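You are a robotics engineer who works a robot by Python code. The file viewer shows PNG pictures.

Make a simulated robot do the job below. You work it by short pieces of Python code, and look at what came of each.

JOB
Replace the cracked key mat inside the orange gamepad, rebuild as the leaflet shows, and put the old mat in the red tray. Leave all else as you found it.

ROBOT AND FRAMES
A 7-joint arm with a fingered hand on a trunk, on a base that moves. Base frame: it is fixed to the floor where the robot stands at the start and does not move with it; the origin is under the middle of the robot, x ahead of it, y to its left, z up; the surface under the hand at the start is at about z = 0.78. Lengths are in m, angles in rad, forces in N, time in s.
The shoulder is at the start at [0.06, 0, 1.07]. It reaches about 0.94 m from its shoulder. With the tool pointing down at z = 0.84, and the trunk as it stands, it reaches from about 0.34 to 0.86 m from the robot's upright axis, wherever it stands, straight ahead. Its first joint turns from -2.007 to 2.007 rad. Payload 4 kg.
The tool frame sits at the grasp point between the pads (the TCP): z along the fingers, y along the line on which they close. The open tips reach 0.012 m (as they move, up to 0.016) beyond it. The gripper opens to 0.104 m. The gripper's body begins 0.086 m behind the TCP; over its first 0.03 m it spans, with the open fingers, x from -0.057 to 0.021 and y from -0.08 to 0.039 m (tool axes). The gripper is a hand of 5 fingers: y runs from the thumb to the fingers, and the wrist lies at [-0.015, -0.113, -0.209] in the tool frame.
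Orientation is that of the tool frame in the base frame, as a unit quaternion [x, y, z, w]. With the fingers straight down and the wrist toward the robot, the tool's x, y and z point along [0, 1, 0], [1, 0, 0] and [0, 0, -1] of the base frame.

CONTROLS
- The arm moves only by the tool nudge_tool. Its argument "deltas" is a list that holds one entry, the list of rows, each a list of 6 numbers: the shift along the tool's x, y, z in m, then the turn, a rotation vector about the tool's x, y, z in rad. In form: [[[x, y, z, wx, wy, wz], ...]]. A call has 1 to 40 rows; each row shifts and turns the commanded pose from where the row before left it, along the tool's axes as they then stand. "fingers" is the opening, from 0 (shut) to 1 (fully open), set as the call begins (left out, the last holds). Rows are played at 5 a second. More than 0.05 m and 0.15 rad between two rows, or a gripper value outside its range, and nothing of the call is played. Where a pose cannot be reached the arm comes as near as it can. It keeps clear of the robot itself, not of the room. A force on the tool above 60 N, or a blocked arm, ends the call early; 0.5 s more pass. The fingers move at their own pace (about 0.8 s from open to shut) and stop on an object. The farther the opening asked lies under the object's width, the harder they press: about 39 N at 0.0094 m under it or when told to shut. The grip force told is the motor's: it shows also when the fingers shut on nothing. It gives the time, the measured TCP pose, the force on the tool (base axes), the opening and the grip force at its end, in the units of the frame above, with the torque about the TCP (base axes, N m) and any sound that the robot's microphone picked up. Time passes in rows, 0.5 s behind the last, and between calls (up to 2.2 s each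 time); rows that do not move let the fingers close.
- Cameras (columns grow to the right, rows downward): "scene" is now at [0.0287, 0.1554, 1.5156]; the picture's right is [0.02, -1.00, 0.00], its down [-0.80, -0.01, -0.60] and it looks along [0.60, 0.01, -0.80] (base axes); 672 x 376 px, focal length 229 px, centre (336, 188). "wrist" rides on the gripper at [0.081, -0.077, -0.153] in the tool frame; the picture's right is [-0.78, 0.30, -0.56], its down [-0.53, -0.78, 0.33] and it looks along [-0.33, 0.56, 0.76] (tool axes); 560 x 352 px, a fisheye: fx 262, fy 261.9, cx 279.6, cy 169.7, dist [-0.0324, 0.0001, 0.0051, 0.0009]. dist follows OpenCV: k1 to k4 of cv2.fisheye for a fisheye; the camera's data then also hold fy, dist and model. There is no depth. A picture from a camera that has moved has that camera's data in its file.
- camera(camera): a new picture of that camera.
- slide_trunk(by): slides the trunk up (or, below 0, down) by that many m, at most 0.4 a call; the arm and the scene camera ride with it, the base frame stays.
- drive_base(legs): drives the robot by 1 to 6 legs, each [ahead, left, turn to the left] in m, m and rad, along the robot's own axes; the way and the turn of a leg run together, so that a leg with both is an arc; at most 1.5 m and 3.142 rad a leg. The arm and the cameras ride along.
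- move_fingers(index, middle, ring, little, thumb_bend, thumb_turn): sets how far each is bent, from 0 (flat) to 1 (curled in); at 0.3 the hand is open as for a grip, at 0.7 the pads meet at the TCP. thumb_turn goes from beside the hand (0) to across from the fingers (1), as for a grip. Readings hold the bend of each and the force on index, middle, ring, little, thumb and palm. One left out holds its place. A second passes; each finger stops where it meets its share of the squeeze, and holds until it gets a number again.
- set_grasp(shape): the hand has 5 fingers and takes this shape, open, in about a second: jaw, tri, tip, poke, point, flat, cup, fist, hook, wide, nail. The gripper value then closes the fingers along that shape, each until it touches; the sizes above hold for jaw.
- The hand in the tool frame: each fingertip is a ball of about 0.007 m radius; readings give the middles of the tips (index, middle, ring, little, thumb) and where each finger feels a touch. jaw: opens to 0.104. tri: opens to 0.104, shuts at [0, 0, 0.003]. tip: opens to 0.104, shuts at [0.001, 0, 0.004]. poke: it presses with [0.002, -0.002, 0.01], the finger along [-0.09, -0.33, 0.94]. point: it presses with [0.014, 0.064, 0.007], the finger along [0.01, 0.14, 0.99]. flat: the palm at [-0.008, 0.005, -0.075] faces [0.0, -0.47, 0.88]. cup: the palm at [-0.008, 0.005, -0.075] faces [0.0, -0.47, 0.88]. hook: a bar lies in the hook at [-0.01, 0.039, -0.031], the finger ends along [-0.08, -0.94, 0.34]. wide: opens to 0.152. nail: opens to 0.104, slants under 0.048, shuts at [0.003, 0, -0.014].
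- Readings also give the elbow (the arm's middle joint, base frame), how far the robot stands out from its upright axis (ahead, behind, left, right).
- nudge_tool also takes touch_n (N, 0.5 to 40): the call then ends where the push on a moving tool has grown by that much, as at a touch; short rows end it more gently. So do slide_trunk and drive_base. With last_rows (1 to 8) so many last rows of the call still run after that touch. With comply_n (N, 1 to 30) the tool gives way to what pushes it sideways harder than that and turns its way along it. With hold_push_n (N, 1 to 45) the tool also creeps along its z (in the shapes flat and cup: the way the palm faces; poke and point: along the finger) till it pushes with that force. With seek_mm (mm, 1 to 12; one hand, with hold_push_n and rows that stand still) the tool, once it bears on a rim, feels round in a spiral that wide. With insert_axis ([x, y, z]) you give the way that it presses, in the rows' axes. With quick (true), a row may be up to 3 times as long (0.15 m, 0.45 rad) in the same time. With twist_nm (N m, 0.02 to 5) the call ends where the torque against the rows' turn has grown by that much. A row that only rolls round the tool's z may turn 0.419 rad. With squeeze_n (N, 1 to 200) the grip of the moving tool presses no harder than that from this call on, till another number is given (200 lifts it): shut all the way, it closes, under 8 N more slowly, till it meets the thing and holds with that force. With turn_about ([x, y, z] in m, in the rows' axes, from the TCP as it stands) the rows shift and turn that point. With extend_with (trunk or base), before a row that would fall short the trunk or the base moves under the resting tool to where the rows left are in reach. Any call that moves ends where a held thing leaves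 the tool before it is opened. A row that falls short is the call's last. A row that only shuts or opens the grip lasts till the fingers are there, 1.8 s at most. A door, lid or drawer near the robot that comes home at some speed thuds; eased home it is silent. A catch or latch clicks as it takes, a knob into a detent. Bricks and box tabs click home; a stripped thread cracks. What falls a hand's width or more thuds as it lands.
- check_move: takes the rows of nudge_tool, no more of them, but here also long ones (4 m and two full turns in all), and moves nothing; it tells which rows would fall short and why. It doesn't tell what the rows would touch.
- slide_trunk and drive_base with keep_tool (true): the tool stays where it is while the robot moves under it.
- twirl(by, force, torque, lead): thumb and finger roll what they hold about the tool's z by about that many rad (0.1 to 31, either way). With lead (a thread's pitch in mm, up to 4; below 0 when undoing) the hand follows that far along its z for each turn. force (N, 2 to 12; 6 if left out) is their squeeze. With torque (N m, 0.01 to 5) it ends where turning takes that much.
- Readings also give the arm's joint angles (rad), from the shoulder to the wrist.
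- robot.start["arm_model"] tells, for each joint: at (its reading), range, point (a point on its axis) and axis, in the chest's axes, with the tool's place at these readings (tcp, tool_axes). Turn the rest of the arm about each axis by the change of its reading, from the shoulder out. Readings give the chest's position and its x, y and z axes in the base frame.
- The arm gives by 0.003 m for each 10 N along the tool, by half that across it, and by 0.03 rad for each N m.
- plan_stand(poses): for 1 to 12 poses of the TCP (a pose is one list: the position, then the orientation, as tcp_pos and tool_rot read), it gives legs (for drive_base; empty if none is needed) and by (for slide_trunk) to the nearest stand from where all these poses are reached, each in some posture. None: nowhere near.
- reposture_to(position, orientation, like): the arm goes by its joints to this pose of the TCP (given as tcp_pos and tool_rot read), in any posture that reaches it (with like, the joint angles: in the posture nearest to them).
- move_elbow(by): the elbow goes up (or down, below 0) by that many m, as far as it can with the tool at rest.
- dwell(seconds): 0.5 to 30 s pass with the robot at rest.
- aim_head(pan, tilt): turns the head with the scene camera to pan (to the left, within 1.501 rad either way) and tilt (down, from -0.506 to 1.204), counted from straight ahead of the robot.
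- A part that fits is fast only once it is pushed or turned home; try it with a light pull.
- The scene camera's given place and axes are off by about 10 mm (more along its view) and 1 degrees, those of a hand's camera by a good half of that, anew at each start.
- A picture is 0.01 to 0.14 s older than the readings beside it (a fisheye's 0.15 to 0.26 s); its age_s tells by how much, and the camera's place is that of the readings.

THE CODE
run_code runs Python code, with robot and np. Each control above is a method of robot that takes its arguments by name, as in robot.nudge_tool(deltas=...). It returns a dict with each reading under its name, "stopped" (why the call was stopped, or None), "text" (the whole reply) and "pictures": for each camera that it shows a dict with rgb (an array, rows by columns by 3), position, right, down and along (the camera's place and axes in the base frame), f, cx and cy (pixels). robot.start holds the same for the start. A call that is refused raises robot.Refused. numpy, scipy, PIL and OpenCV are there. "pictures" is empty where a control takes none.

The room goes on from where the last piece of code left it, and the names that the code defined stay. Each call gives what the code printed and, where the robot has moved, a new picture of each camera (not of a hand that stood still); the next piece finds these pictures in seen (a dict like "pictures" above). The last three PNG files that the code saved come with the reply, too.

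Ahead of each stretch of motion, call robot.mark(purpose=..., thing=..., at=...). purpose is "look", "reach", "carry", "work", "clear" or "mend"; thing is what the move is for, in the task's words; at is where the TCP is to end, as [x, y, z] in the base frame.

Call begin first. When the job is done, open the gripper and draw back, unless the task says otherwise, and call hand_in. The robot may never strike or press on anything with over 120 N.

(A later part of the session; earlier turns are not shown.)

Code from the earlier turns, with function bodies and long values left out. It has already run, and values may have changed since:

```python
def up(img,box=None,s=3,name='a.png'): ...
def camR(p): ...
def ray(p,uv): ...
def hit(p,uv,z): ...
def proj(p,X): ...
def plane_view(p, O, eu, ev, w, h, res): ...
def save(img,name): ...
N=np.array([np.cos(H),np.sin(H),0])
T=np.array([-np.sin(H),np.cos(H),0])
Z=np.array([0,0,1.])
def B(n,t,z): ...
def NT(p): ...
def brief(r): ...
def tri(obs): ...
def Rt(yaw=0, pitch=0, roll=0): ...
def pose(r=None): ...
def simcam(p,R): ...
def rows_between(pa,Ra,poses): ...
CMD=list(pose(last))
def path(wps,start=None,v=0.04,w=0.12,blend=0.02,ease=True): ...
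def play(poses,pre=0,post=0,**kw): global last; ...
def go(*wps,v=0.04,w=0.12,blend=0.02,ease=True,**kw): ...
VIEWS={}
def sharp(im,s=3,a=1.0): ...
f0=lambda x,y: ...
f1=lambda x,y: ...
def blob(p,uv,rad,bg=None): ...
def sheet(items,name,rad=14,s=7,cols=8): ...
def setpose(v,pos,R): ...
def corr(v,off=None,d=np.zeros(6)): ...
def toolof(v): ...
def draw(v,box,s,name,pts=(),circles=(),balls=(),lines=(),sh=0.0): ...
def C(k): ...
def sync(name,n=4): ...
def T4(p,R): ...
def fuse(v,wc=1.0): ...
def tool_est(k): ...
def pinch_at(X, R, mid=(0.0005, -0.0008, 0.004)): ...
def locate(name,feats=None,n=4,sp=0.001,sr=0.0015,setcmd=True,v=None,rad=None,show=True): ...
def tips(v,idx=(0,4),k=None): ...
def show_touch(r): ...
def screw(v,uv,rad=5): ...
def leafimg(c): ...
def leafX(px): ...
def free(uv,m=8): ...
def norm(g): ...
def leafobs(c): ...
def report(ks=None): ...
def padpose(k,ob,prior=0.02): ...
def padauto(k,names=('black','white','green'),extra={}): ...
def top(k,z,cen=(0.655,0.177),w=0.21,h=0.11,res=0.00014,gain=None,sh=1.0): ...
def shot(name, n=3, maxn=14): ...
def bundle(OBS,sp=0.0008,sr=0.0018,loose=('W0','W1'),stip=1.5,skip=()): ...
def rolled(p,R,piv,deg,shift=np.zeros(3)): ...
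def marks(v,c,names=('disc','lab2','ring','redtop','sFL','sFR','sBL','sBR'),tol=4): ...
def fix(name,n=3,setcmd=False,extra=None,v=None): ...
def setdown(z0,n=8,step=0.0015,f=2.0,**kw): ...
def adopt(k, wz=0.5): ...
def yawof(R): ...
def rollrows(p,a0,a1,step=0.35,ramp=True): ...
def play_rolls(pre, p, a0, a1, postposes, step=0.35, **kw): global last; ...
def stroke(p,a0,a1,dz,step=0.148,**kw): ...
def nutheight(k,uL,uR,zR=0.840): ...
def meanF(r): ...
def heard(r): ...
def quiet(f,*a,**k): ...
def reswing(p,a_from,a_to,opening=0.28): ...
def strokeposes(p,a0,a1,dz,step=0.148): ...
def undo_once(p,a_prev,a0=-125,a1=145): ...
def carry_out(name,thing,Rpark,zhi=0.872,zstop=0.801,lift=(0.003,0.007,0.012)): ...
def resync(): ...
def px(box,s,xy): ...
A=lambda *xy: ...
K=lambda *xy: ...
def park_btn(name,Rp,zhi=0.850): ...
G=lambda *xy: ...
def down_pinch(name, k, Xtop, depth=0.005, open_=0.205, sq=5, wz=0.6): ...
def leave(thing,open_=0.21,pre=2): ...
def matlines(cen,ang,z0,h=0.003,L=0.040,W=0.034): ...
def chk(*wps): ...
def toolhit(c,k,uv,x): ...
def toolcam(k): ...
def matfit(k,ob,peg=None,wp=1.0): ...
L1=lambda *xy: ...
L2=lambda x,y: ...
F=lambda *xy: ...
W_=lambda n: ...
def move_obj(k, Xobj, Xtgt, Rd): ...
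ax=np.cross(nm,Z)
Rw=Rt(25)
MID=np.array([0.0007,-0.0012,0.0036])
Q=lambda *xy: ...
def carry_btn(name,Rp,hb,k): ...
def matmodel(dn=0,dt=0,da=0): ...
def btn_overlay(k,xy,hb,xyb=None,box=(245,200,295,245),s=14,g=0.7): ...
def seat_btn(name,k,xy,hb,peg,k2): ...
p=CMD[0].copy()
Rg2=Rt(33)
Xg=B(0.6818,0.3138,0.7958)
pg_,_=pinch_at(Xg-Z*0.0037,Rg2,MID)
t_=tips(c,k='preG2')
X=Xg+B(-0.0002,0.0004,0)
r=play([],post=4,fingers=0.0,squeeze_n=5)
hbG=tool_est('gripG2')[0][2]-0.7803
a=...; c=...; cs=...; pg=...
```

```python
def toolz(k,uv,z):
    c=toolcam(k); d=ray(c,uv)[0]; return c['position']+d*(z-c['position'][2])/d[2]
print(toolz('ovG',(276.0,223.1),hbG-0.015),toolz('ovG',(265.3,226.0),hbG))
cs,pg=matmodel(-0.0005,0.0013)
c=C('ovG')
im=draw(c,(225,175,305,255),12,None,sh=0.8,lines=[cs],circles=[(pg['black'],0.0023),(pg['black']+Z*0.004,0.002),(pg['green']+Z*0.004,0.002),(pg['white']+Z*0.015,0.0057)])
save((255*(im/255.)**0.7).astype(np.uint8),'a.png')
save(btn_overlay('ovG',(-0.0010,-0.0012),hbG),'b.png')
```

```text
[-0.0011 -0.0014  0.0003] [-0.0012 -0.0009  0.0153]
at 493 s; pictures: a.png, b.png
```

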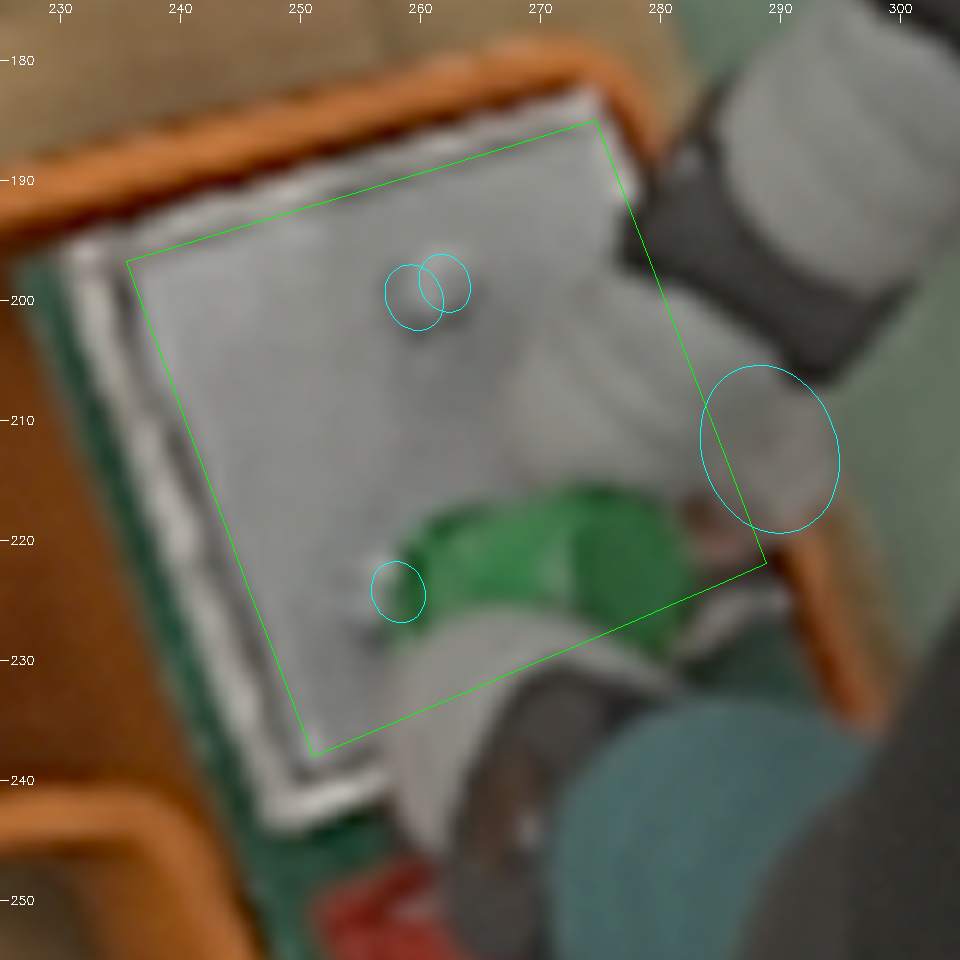

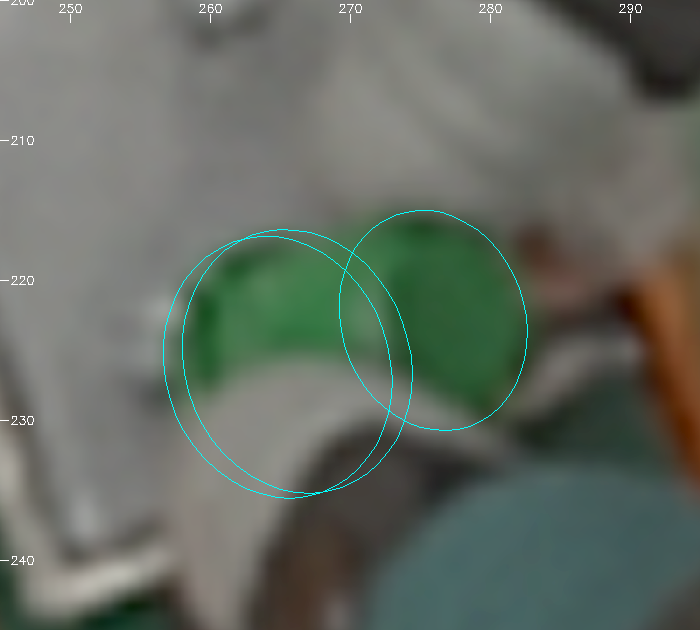

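```python
cs,pg=matmodel(-0.0006,0.0010)
r=seat_btn('green','ovG',(-0.0011,-0.0011),hbG,pg['green'],'inG')
a=btn_overlay('inG',(-0.0011,-0.0011),hbG,box=(225,185,305,255),s=11); save(a,'a.png')
```

```text
corr mm [ -1.5749   2.6562 -10.1146]
t 495.2 stop stopped in row 8: the force on the tool changed by as much as was asked; the commanded pose now lies on the row's line, as far along as the tool got tcp(nt) [0.6488 0.226  0.8301] F [-0.1, 0.2, 0.4] Tq [0.0, 0.0, 0.02] gap 0.0109 grip 5.5 ff [4.5, 0.0, 0.0, 0.0, 4.2, 0.0]
   meas-cmd mm [0. 0. 0.] rot [-0.03 -0.11  0.1 ] rows 9
   > touch: [[0.0002, 0.0045, 0.0042], -, -, -, [0.0, -0.0059, 0.0016]]
   > stopped in row 8: the force on the tool changed by as much as was asked; the commanded pose now lies on the row's line, as far along as the tool got
   fingertips: [[0.0012, 0.0106, 0.0044], [-0.0077, -0.0021, -0.0565], [-0.0247, -0.0058, -0.064], [-0.0365, -0.006, -0.0689], [0.0007, -0.0124, 0.0016]]
   touch: [[0.0002, 0.0045, 0.0042], -, -, -, [0.0, -0.0059, 0.0016]]
inG tool [0.6486 0.2272 0.8298] est-cmd mm [-0.54 -0.55  0.99] deg [ 0.04 -0.03 -0.08] n 3 rms 0.35 {'disc': np.float64(0.4), 'lab2': np.float64(0.0), 'sFL': np.float64(0.4)}
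bottom [0.6486 0.2257 0.8145]
at 495 s; pictures: scene, wrist, a.png
```

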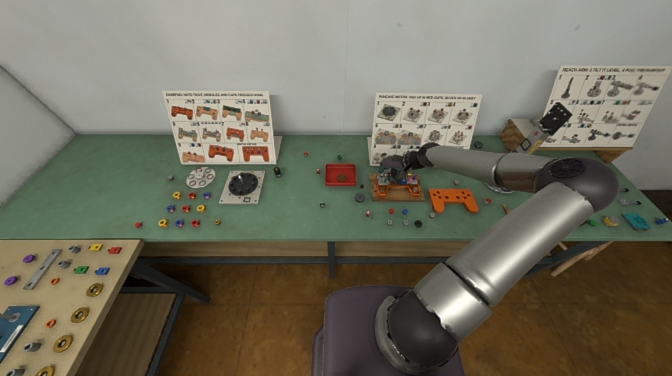

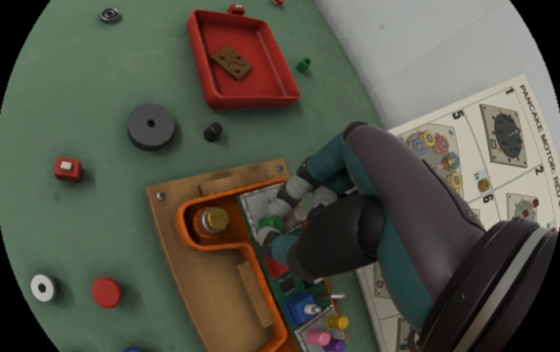

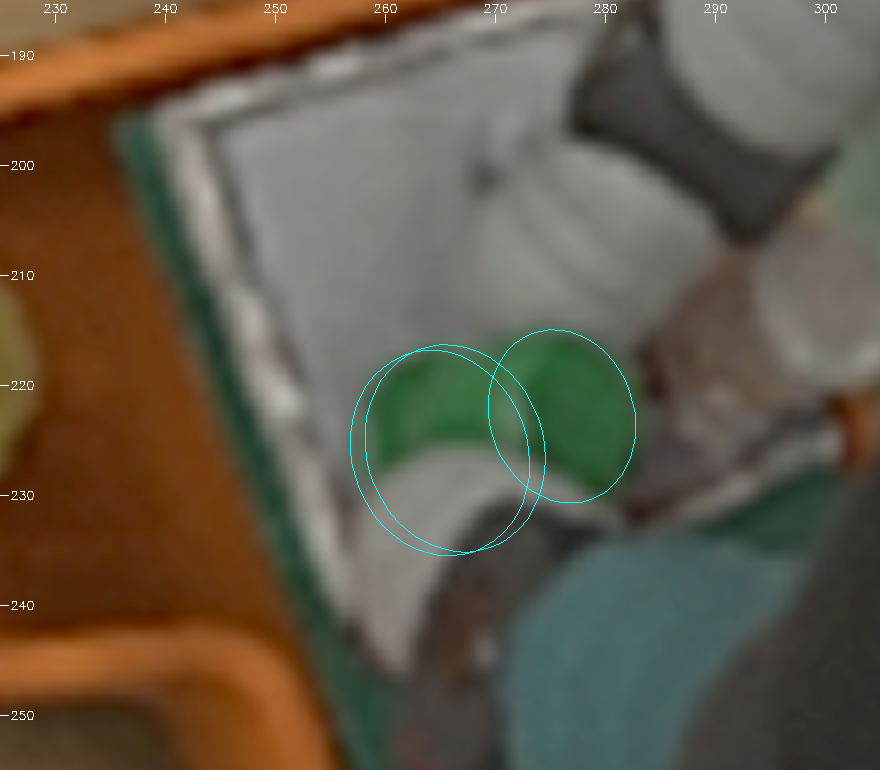

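```python
p=CMD[0].copy()
r=leave('green button',0.165)
Rk=Rt(2); Xk=B(0.6445,0.3155,0.7958); pk,_=pinch_at(Xk-Z*0.004,Rk,MID)
robot.mark(purpose='reach',thing='black button',at=list(pk))
r=go((p+Z*0.028,Rt(42)),(pk+Z*0.05,Rk),(pk+Z*0.015,Rk),v=0.028,w=0.14,blend=0.012,post=1,fingers=0.2)
c=fix('preK2',n=4)
t_=tips(c,k='preK2'); print([NT(x[0]) for x in t_])
im=draw(c,(215,185,305,275),10,None,sh=0.8,circles=[(Xk-Z*0.0005,0.0057),(Xk-Z*0.0155,0.0072)],balls=t_)
save((255*(im/255.)**0.7).astype(np.uint8),'a.png')
```

```text
t 497.1 stop None tcp(nt) [0.647  0.2258 0.8474] F [-0.1, -0.5, -0.3] Tq [0.01, -0.01, 0.0] gap 0.0164 grip 0.2 ff [0.0, 0.1, 0.0, 0.1, 0.1, 0.0]
   meas-cmd mm [-2.1 -2.   0.6] rot [-0.03 -0.11  0.1 ] rows 5
t 499.3 stop None tcp(nt) [0.6439 0.314  0.8115] F [0.3, -0.1, -0.1] Tq [0.0, 0.04, -0.01] gap 0.02 grip 0.1 ff [0.0, 0.1, 0.1, 0.1, 0.0, 0.0]
   meas-cmd mm [-1.8 -0.8  1.1] rot [ 0.02 -0.16  0.26] rows 10
preK2 tool [0.6451 0.3128 0.8133] est-cmd mm [-0.65 -2.    2.85] deg [-0.13 -0.01 -0.15] n 2 rms 0.45 {'disc': np.float64(0.4), 'sFL': np.float64(0.5)}
[array([0.6619, 0.3141, 0.8085]), array([0.6274, 0.3119, 0.8104])]
at 499 s; pictures: scene, wrist, a.png
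```

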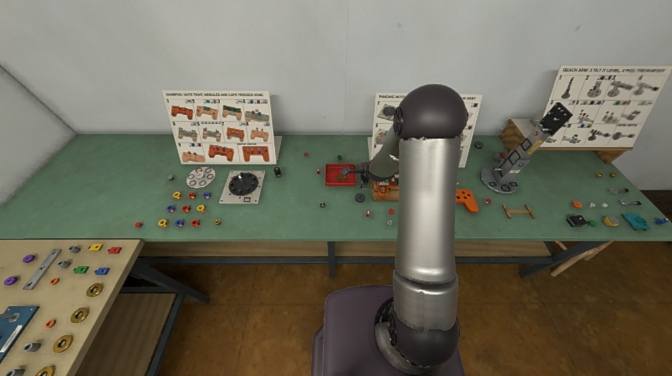

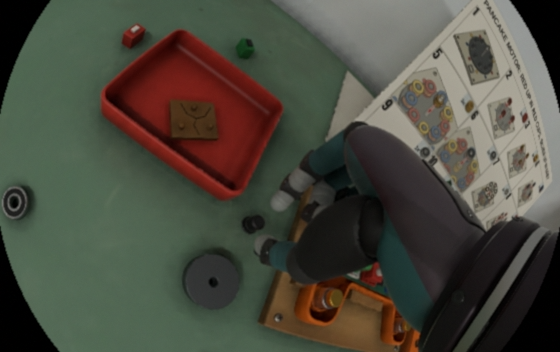

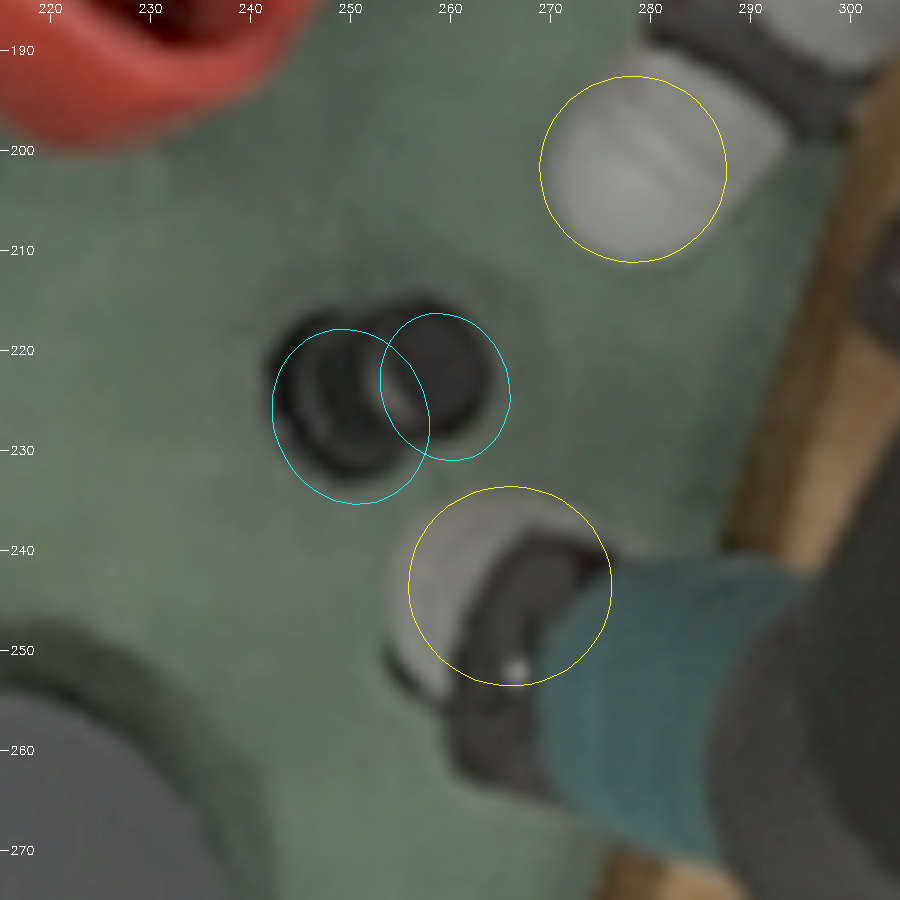

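```python
zt=0.8113
a=toolz('preK2',(257.8,221.8),zt-0.7953); b=toolz('preK2',(249.3,224.3),zt-0.7803); print(a,b)
xy=(a+b)[:2]/2
d=CMD[1]@np.array([xy[0]-0.0006,xy[1]+0.0014,zt-0.7958+0.004-0.0036]); print(NT(d)*1000)
p1=CMD[0]+d; h=-d[2]
r=play([(p1+Z*h*f,Rk) for f in (0.8,0.5,0.22,0.06,0.0)],post=1); show_touch(r)
r=play([],post=4,fingers=0.0,squeeze_n=5); show_touch(r)
c=fix('gripK2',n=4); hbK=(r['tcp_pos'][2]+tool_est('gripK2')[0][2])/2-0.7803; print(hbK)
if min(r['finger forces'][0],r['finger forces'][4])>3:
    c=carry_btn('black',Rk,hbK,'ovK')
    cs,pg=matmodel()
    im=draw(c,(215,170,315,270),10,None,sh=0.8,lines=[cs],circles=[(pg['black']+Z*0.004,0.002),(pg['white']+Z*0.015,0.0057),(pg['green']+Z*0.015,0.0057)])
    save((255*(im/255.)**0.8).astype(np.uint8),'a.png')
    a=btn_overlay('gripK2',(0.0003,-0.0014),hbK); b=btn_overlay('ovK',(0.0003,-0.0014),hbK)
    save(np.hstack([a,b]),'b.png')
```

```text
[ 0.0055 -0.0008  0.016 ] [0.005  0.0001 0.031 ]
[  0.9024   4.653  -15.9   ]
t 500.8 stop None tcp(nt) [0.6452 0.3174 0.7946] F [0.0, 0.8, 0.2] Tq [-0.02, 0.02, 0.02] gap 0.02 grip 0.1 ff [0.0, 0.0, 0.0, 0.0, 0.0, 0.1]
   meas-cmd mm [-1.4 -2.1  0.1] rot [ 0.02 -0.16  0.26] rows 6
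   fingertips: [[0.0007, 0.0169, 0.0048], [-0.0089, -0.0045, -0.0473], [-0.0248, -0.0068, -0.0545], [-0.0367, -0.0077, -0.0626], [-0.0004, -0.0177, 0.0029]]
t 502.4 stop None tcp(nt) [0.6452 0.3171 0.7948] F [0.4, 0.7, 0.3] Tq [-0.03, 0.05, 0.02] gap 0.009 grip 5.1 ff [4.4, 0.0, 0.0, 0.1, 4.4, 0.1]
   meas-cmd mm [-1.5 -2.4  0.3] rot [ 0.02 -0.16  0.26] rows 4
   > mean force: [-0.31, 0.23, 0.03]
   > touch: [[-0.0004, 0.0076, 0.0045], -, -, -, [-0.0012, -0.005, 0.0034]]
   fingertips: [[0.0008, 0.0117, 0.0039], [-0.0084, -0.0027, -0.0542], [-0.0253, -0.0068, -0.0619], [-0.0361, -0.0083, -0.0677], [-0.0009, -0.0097, 0.0031]]
   touch: [[-0.0004, 0.0076, 0.0045], -, -, -, [-0.0012, -0.005, 0.0034]]
gripK2 tool [0.6462 0.3182 0.7952] est-cmd mm [-0.4  -1.26  0.73] deg [-0.1  -0.02 -0.1 ] n 1 rms 0.04 {'sFL': np.float64(0.0)}
0.014716068376339542
t 504.9 stop None tcp(nt) [0.6604 0.2403 0.838 ] F [0.2, -0.3, 0.1] Tq [0.0, -0.01, -0.02] gap 0.009 grip 5.3 ff [4.2, 0.1, 0.1, 0.0, 4.3, 0.0]
   meas-cmd mm [-1.6 -2.4  0.8] rot [ 0.02 -0.16  0.26] rows 11
   > touch: [[-0.0002, 0.0072, 0.0037], -, -, -, [-0.0013, -0.0043, 0.0021]]
   fingertips: [[0.0008, 0.0117, 0.0039], [-0.0086, -0.0018, -0.0577], [-0.0254, -0.0053, -0.0636], [-0.0373, -0.0055, -0.0691], [-0.0009, -0.0097, 0.0031]]
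   touch: [[-0.0002, 0.0072, 0.0037], -, -, -, [-0.0013, -0.0043, 0.0021]]
ovK tool [0.6615 0.2416 0.8401] est-cmd mm [-0.41 -1.18  2.92] deg [-0.07 -0.01 -0.15] n 3 rms 0.32 {'disc': np.float64(0.4), 'sFL': np.float64(0.1), 'sBL': np.float64(0.4)}
at 505 s; pictures: scene, wrist, a.png, b.png
```

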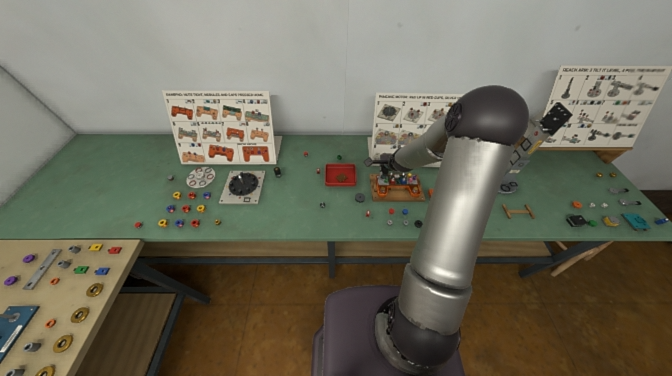

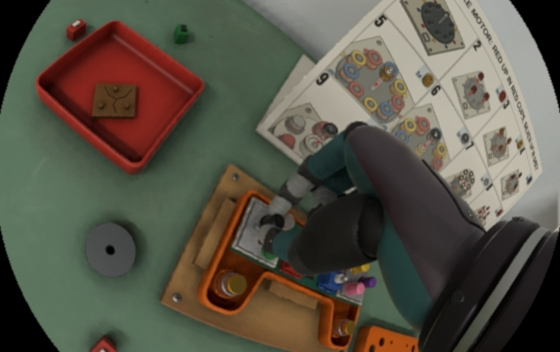

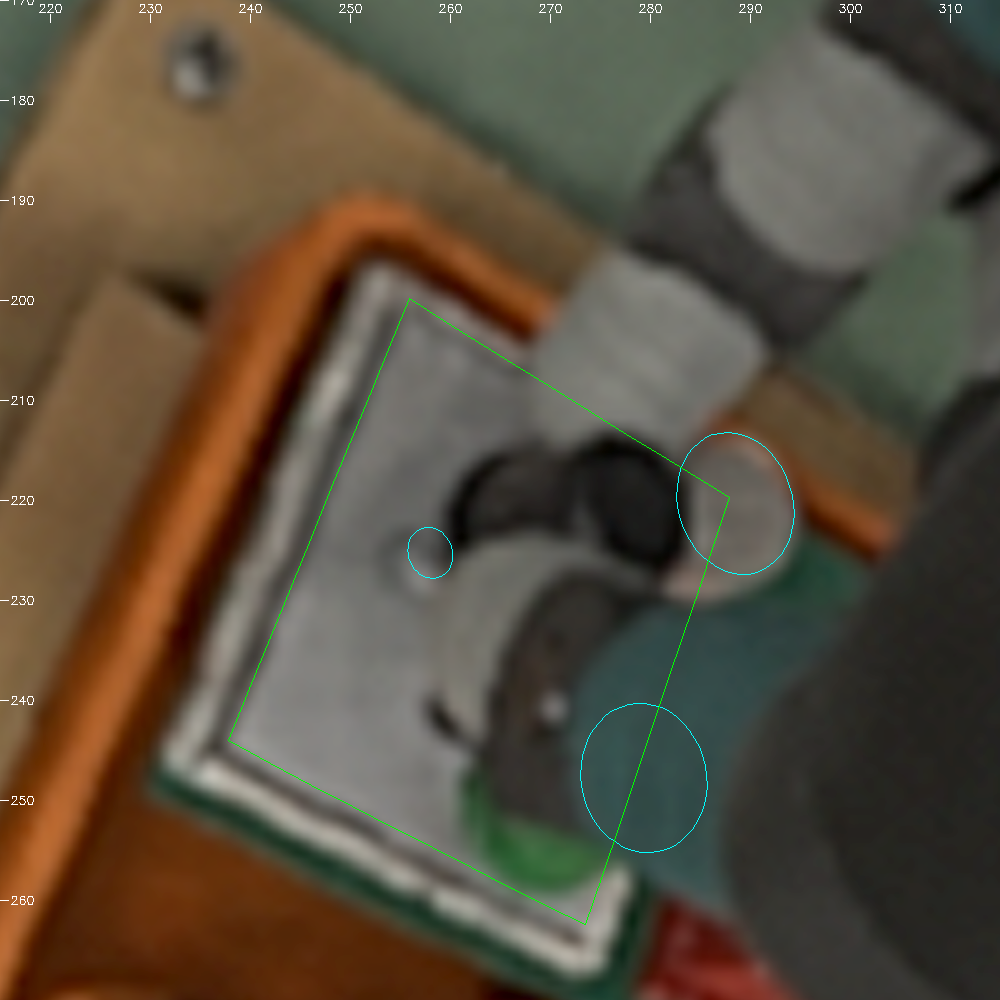

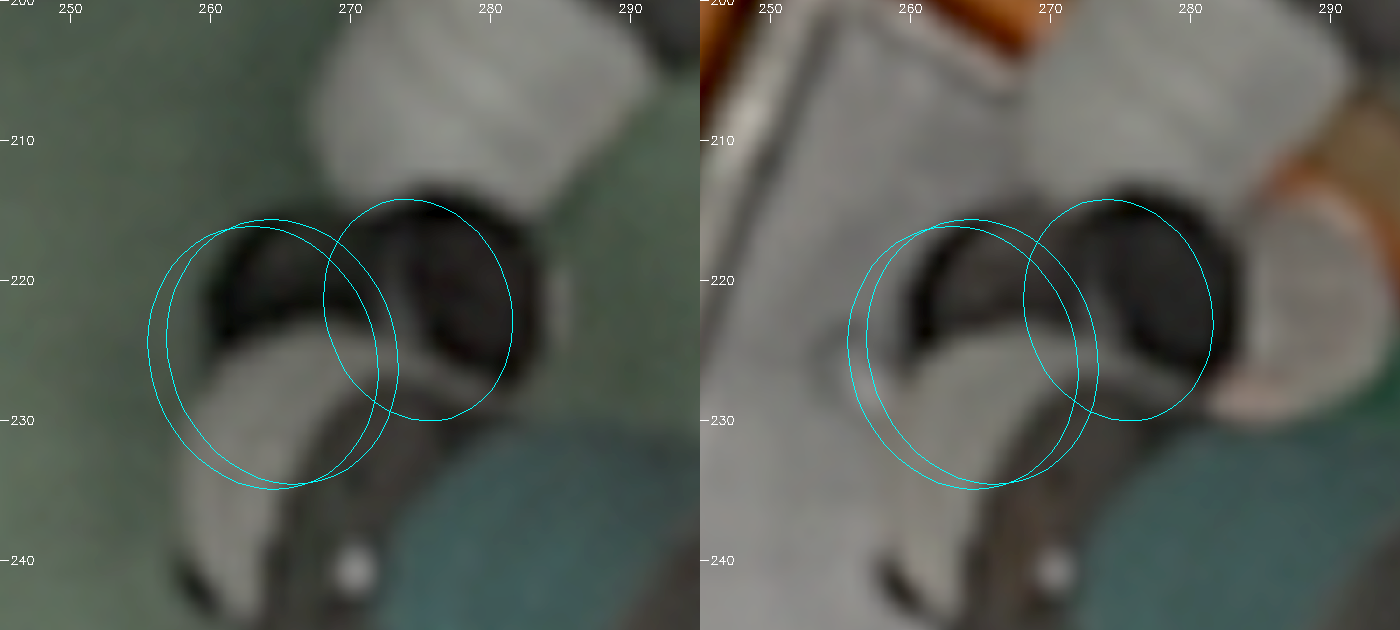

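```python
a=toolz('ovK',(277.2,220.8),hbK-0.015); b=toolz('ovK',(267.6,223.7),hbK); pk_=toolz('ovK',(257.4,226.2),0.8388-0.8185); print(a,b,pk_)
save(btn_overlay('ovK',tuple(a[:2]),hbK,tuple(b[:2])),'b.png')
xy=(a*0.4+b*0.6)[:2]
pe,Re=tool_est('ovK'); peg=pe+Re@np.array([pk_[0],pk_[1],0.8388-0.8145])
r=seat_btn('black','ovK',xy,hbK,peg,'inK')
a=btn_overlay('inK',xy,hbK,box=(225,185,305,255),s=11); save(a,'a.png')
```

```text
[-0.001   0.0004 -0.0003] [-0.0021  0.0014  0.0147] [ 0.0026 -0.0022  0.0203]
corr mm [-3.3853  4.1093 -9.5895]
t 506.5 stop stopped in row 6: the force on the tool changed by as much as was asked; the commanded pose now lies on the row's line, as far along as the tool got tcp(nt) [0.6573 0.2452 0.8338] F [0.2, 0.5, 0.2] Tq [-0.04, -0.02, 0.02] gap 0.0094 grip 5.4 ff [4.6, 0.0, 0.1, 0.0, 4.2, 0.0]
   meas-cmd mm [0. 0. 0.] rot [ 0.02 -0.16  0.26] rows 9
   > touch: [[-0.0011, 0.0059, 0.0037], -, -, -, [-0.0005, -0.0037, 0.0033]]
   > stopped in row 6: the force on the tool changed by as much as was asked; the commanded pose now lies on the row's line, as far along as the tool got
   fingertips: [[0.0008, 0.0117, 0.0039], [-0.0086, -0.0018, -0.0577], [-0.0254, -0.0053, -0.0636], [-0.0373, -0.0055, -0.0691], [-0.0009, -0.0097, 0.0031]]
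   touch: [[-0.0011, 0.0059, 0.0037], -, -, -, [-0.0005, -0.0037, 0.0033]]
inK tool [0.6586 0.2456 0.833 ] est-cmd mm [ 0.08 -1.23  0.03] deg [-0.06 -0.01 -0.19] n 3 rms 0.31 {'disc': np.float64(0.2), 'sFL': np.float64(0.2), 'sBL': np.float64(0.4)}
bottom [0.6597 0.244  0.8183]
at 507 s; pictures: scene, wrist, b.png, a.png
```

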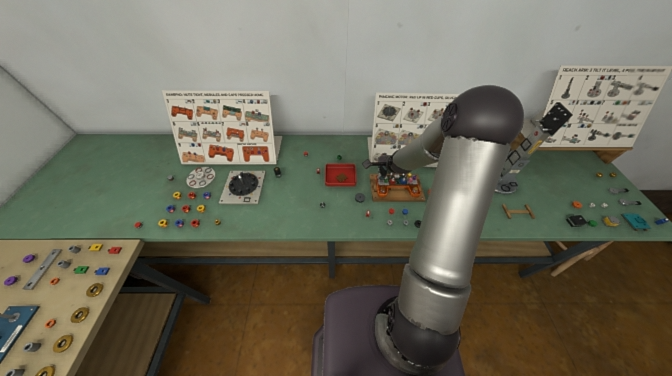

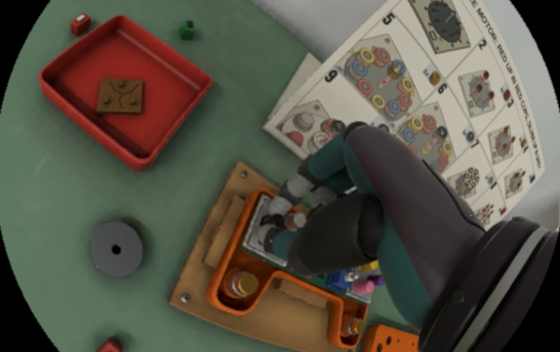

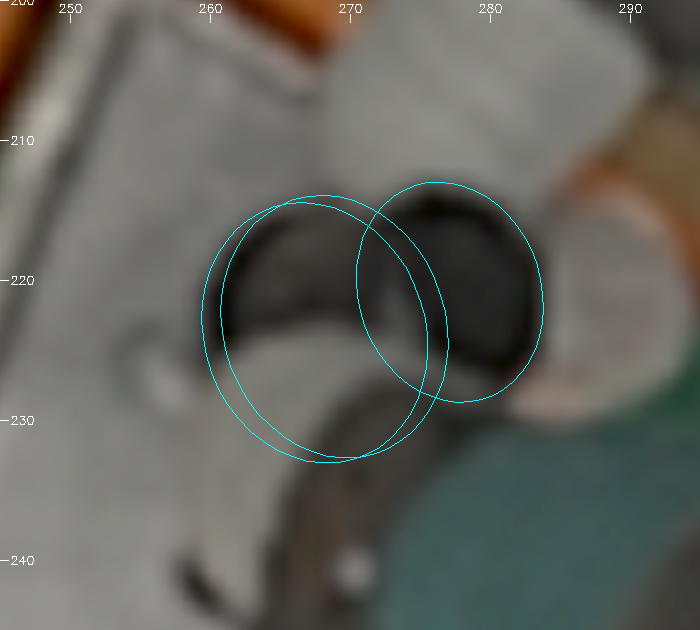

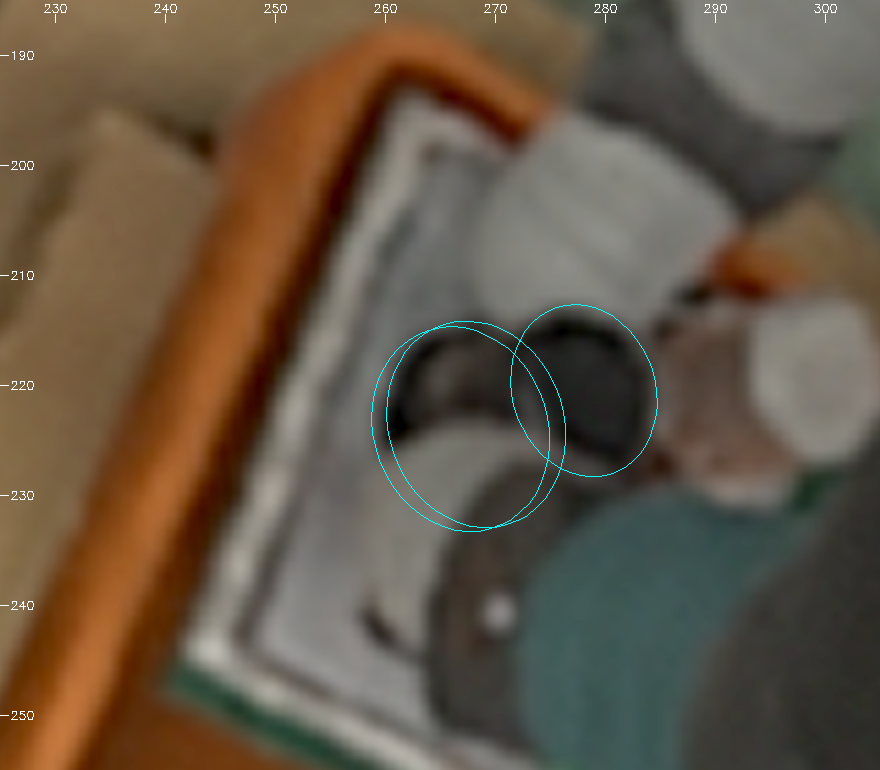

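```python
c=C('inK'); pe,Re=tool_est('inK')
ims=[top(k,0.8145,cen=(0.6625,0.238),w=0.055,h=0.055,res=0.00009,gain=0.6) for k in ('inK','ovK','gripK')]
save(np.hstack(ims[:2]),'a.png'); save(np.hstack([ims[2],top('ovW',0.8145,cen=(0.6625,0.238),w=0.055,h=0.055,res=0.00009,gain=0.6)]),'b.png')
for k in ('inK','ovK','gripK'): print(k,NT(C(k)['position']),NT(tool_est(k)[0]))
for xy_ in [(-0.0010,0.0004),(-0.0021,0.0014),(-0.0008,0.0011)]: print(NT(pe+Re@np.array([xy_[0],xy_[1],hbK])))
```

```text
inK [0.5825 0.3225 0.9841] [0.6586 0.2456 0.833 ]
ovK [0.5853 0.3184 0.9912] [0.6615 0.2416 0.8401]
gripK [0.5894 0.3235 0.979 ] [0.6627 0.2446 0.8277]
[0.659  0.2446 0.8183]
[0.6601 0.2435 0.8183]
[0.6597 0.2448 0.8183]
at 507 s; pictures: a.png, b.png
```

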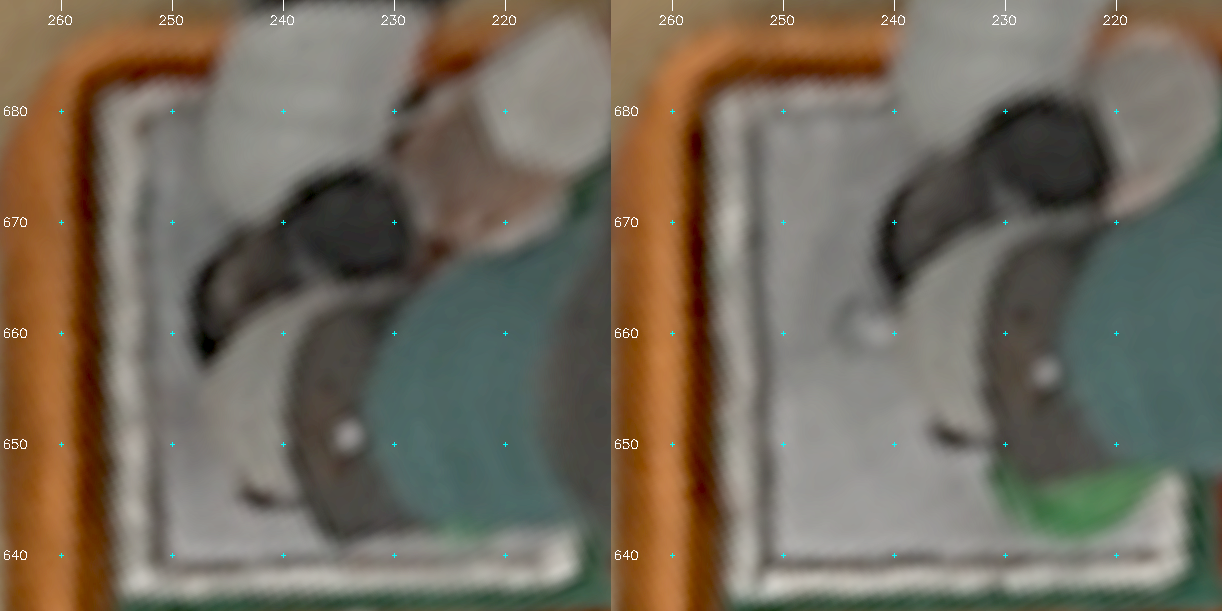

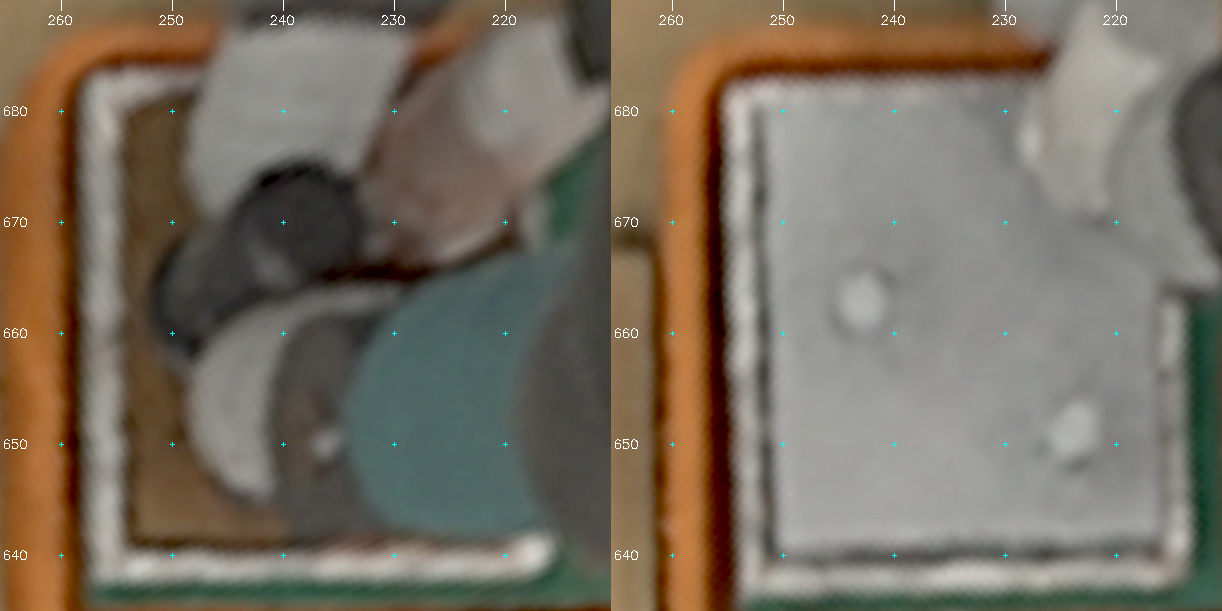

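```python
p=CMD[0]+B(0.0009,-0.0009,0.0005); R=CMD[1].copy()
r=play([(p-Z*x,R) for x in (0,0.001,0.002,0.003,0.004,0.005,0.006,0.007,0.008)],touch_n=1.5); show_touch(r)
if r['stopped']: CMD[0]=np.array([p[0],p[1],r['tcp_pos'][2]-0.0005])
c=fix('inK2',n=4); pe2,Re2=tool_est('inK2'); print('bottom',NT(pe2+Re2@np.array([-0.0014,0.0006,hbK])))
save(top('inK2',0.8145,cen=(0.6625,0.238),w=0.055,h=0.055,res=0.00009,gain=0.6),'a.png')
```

```text
t 508.8 stop stopped in row 9: the force on the tool changed by as much as was asked; the commanded pose now lies on the row's line, as far along as the tool got tcp(nt) [0.6585 0.2442 0.8292] F [-0.6, 0.9, -0.2] Tq [-0.01, 0.0, -0.02] gap 0.0095 grip 5.3 ff [5.0, 0.0, 0.1, 0.0, 4.5, 0.0]
   meas-cmd mm [0. 0. 0.] rot [ 0.02 -0.16  0.26] rows 9
   > touch: [[0.0006, 0.0072, 0.0039], -, -, -, [-0.0013, -0.0038, 0.0028]]
   > stopped in row 9: the force on the tool changed by as much as was asked; the commanded pose now lies on the row's line, as far along as the tool got
   fingertips: [[0.0008, 0.0117, 0.0039], [-0.0086, -0.0018, -0.0577], [-0.0254, -0.0053, -0.0636], [-0.0373, -0.0055, -0.0691], [-0.0009, -0.0097, 0.0031]]
   touch: [[0.0006, 0.0072, 0.0039], -, -, -, [-0.0013, -0.0038, 0.0028]]
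inK2 tool [0.6589 0.2444 0.8296] est-cmd mm [-0.58 -1.56  0.86] deg [-0.07 -0.03 -0.24] n 4 rms 0.24 {'disc': np.float64(0.1), 'sFL': np.float64(0.1), 'sBL': np.float64(0.0)}
bottom [0.6595 0.243  0.8148]
at 509 s; pictures: scene, wrist, a.png
```

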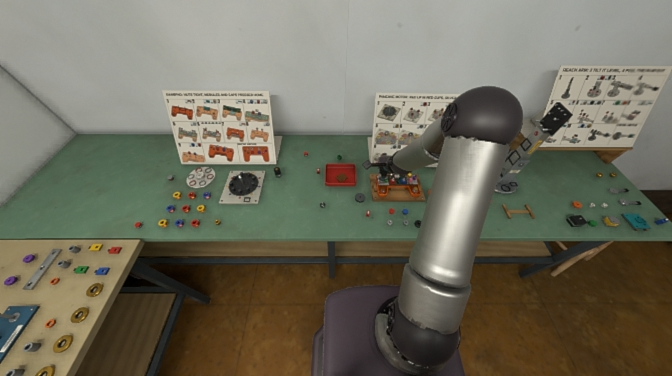

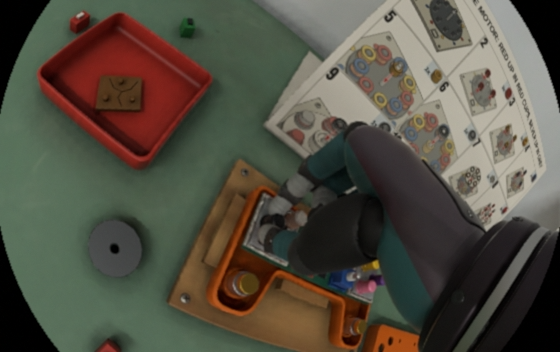

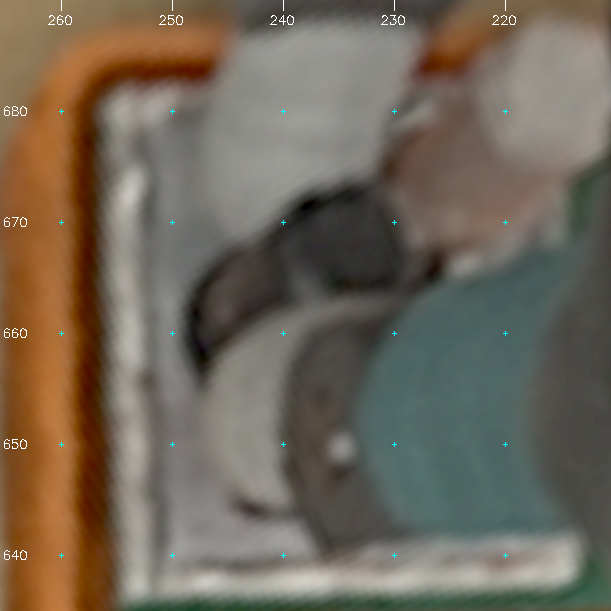

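```python
ims=[]
for k in ['ovF','inF','inW','ovG']:
    ims.append(top(k,0.8225,cen=(0.651,0.176),w=0.08,h=0.04,res=0.00011,gain=0.6)); print(k,NT(C(k)['position']))
save(np.vstack([np.hstack(ims[:2]),np.hstack(ims[2:])]),'a.png')
def prof(k,t0,t1,z=0.8225):
    im=plane_view(C(k),B(0.645,(t0+t1)/2,z),-T,-N,t1-t0,0.03,0.0001).astype(float)
    return im.mean(1)[::-1]
import matplotlib; matplotlib.use('Agg'); import matplotlib.pyplot as plt
fig,ax=plt.subplots(4,1,figsize=(12,10))
for i,(k,tr,tb) in enumerate([('ovF',0.197,0.153),('inF',0.197,0.153),('inW',0.201,0.157),('ovW',0.201,0.157)]):
    for t_,col,sh_ in((tr,'r',0),(tb,'b',0.0014)):
        pr=prof(k,t_-0.004,t_+0.004); nn=0.63+np.arange(len(pr))*0.0001-sh_
        y=pr[:,0] if col=='r' else pr[:,2]
        ax[i].plot(nn*1000,y,col)
    ax[i].set_title(k); ax[i].set_xlim(630,650); ax[i].grid()
plt.tight_layout(); plt.savefig('b.png',dpi=80)
```

```text
ovF [0.5801 0.1754 0.971 ]
inF [0.5821 0.1625 0.954 ]
inW [0.5739 0.2672 0.9813]
ovG [0.5421 0.2286 0.9909]
Traceback (most recent call last):
  File "code151", line 8, in <module>
    import matplotlib; matplotlib.use('Agg'); import matplotlib.pyplot as plt
    ^^^^^^^^^^^^^^^^^
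ModuleNotFoundError: No module named 'matplotlib'
at 509 s; pictures: a.png
```

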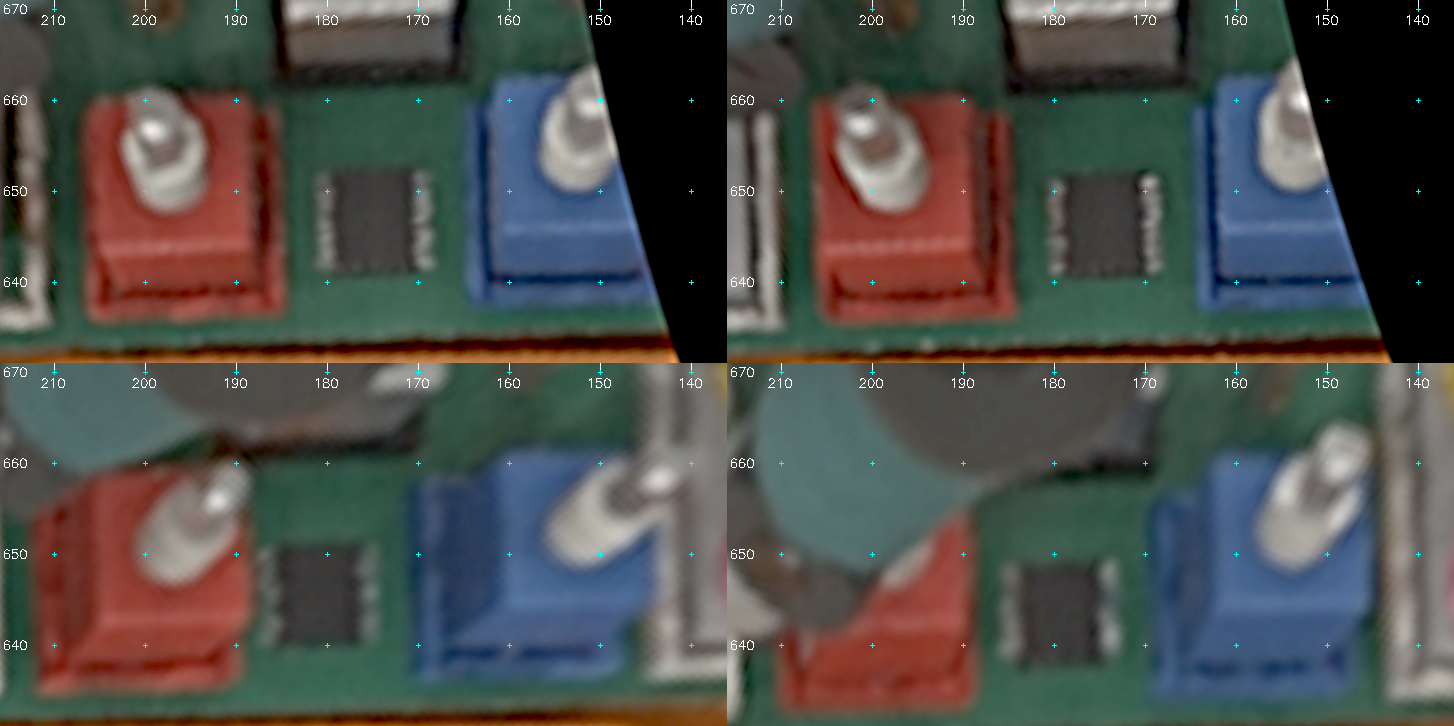

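```python
p=CMD[0].copy()
r=leave('black button',0.185)
robot.mark(purpose='reach',thing='top shell of the orange gamepad',at=list(B(0.600,-0.035,0.794)))
r=go((p+Z*0.038,Rk),(B(0.640,0.085,0.872),Rt(0.3)),v=0.035,w=0.14,blend=0.014)
last=robot.set_grasp(shape='tri')
c=fix('padB',n=8)
draw(c,(60,70,280,300),5,'a.png',sh=0.8)
save(top('padB',0.8305,cen=(0.660,0.176),w=0.18,h=0.09,res=0.00013,gain=0.7),'b.png'); print(NT(c['position']))
```

```text
t 511.0 stop None tcp(nt) [0.6581 0.2441 0.8472] F [0.3, 0.6, -0.6] Tq [-0.02, 0.0, -0.03] gap 0.0189 grip 0.2 ff [0.0, 0.0, 0.0, 0.0, 0.0, 0.0]
   meas-cmd mm [-1.4 -1.8  0.5] rot [ 0.02 -0.16  0.26] rows 5
t 513.5 stop None tcp(nt) [0.638  0.0813 0.8714] F [-0.5, -1.0, 0.4] Tq [0.0, -0.02, -0.02] gap 0.0189 grip 0.1 ff [0.0, 0.0, 0.0, 0.0, 0.0, 0.0]
   meas-cmd mm [-2.  -3.7 -0.6] rot [ 0.11 -0.23 -0.04] rows 8
padB tool [0.6385 0.0839 0.8723] est-cmd mm [-1.48 -1.1   0.26] deg [-0.11  0.05 -0.  ] n 6 rms 0.16 {}
[0.5646 0.1629 1.0233]
at 514 s; pictures: scene, wrist, a.png, b.png
```

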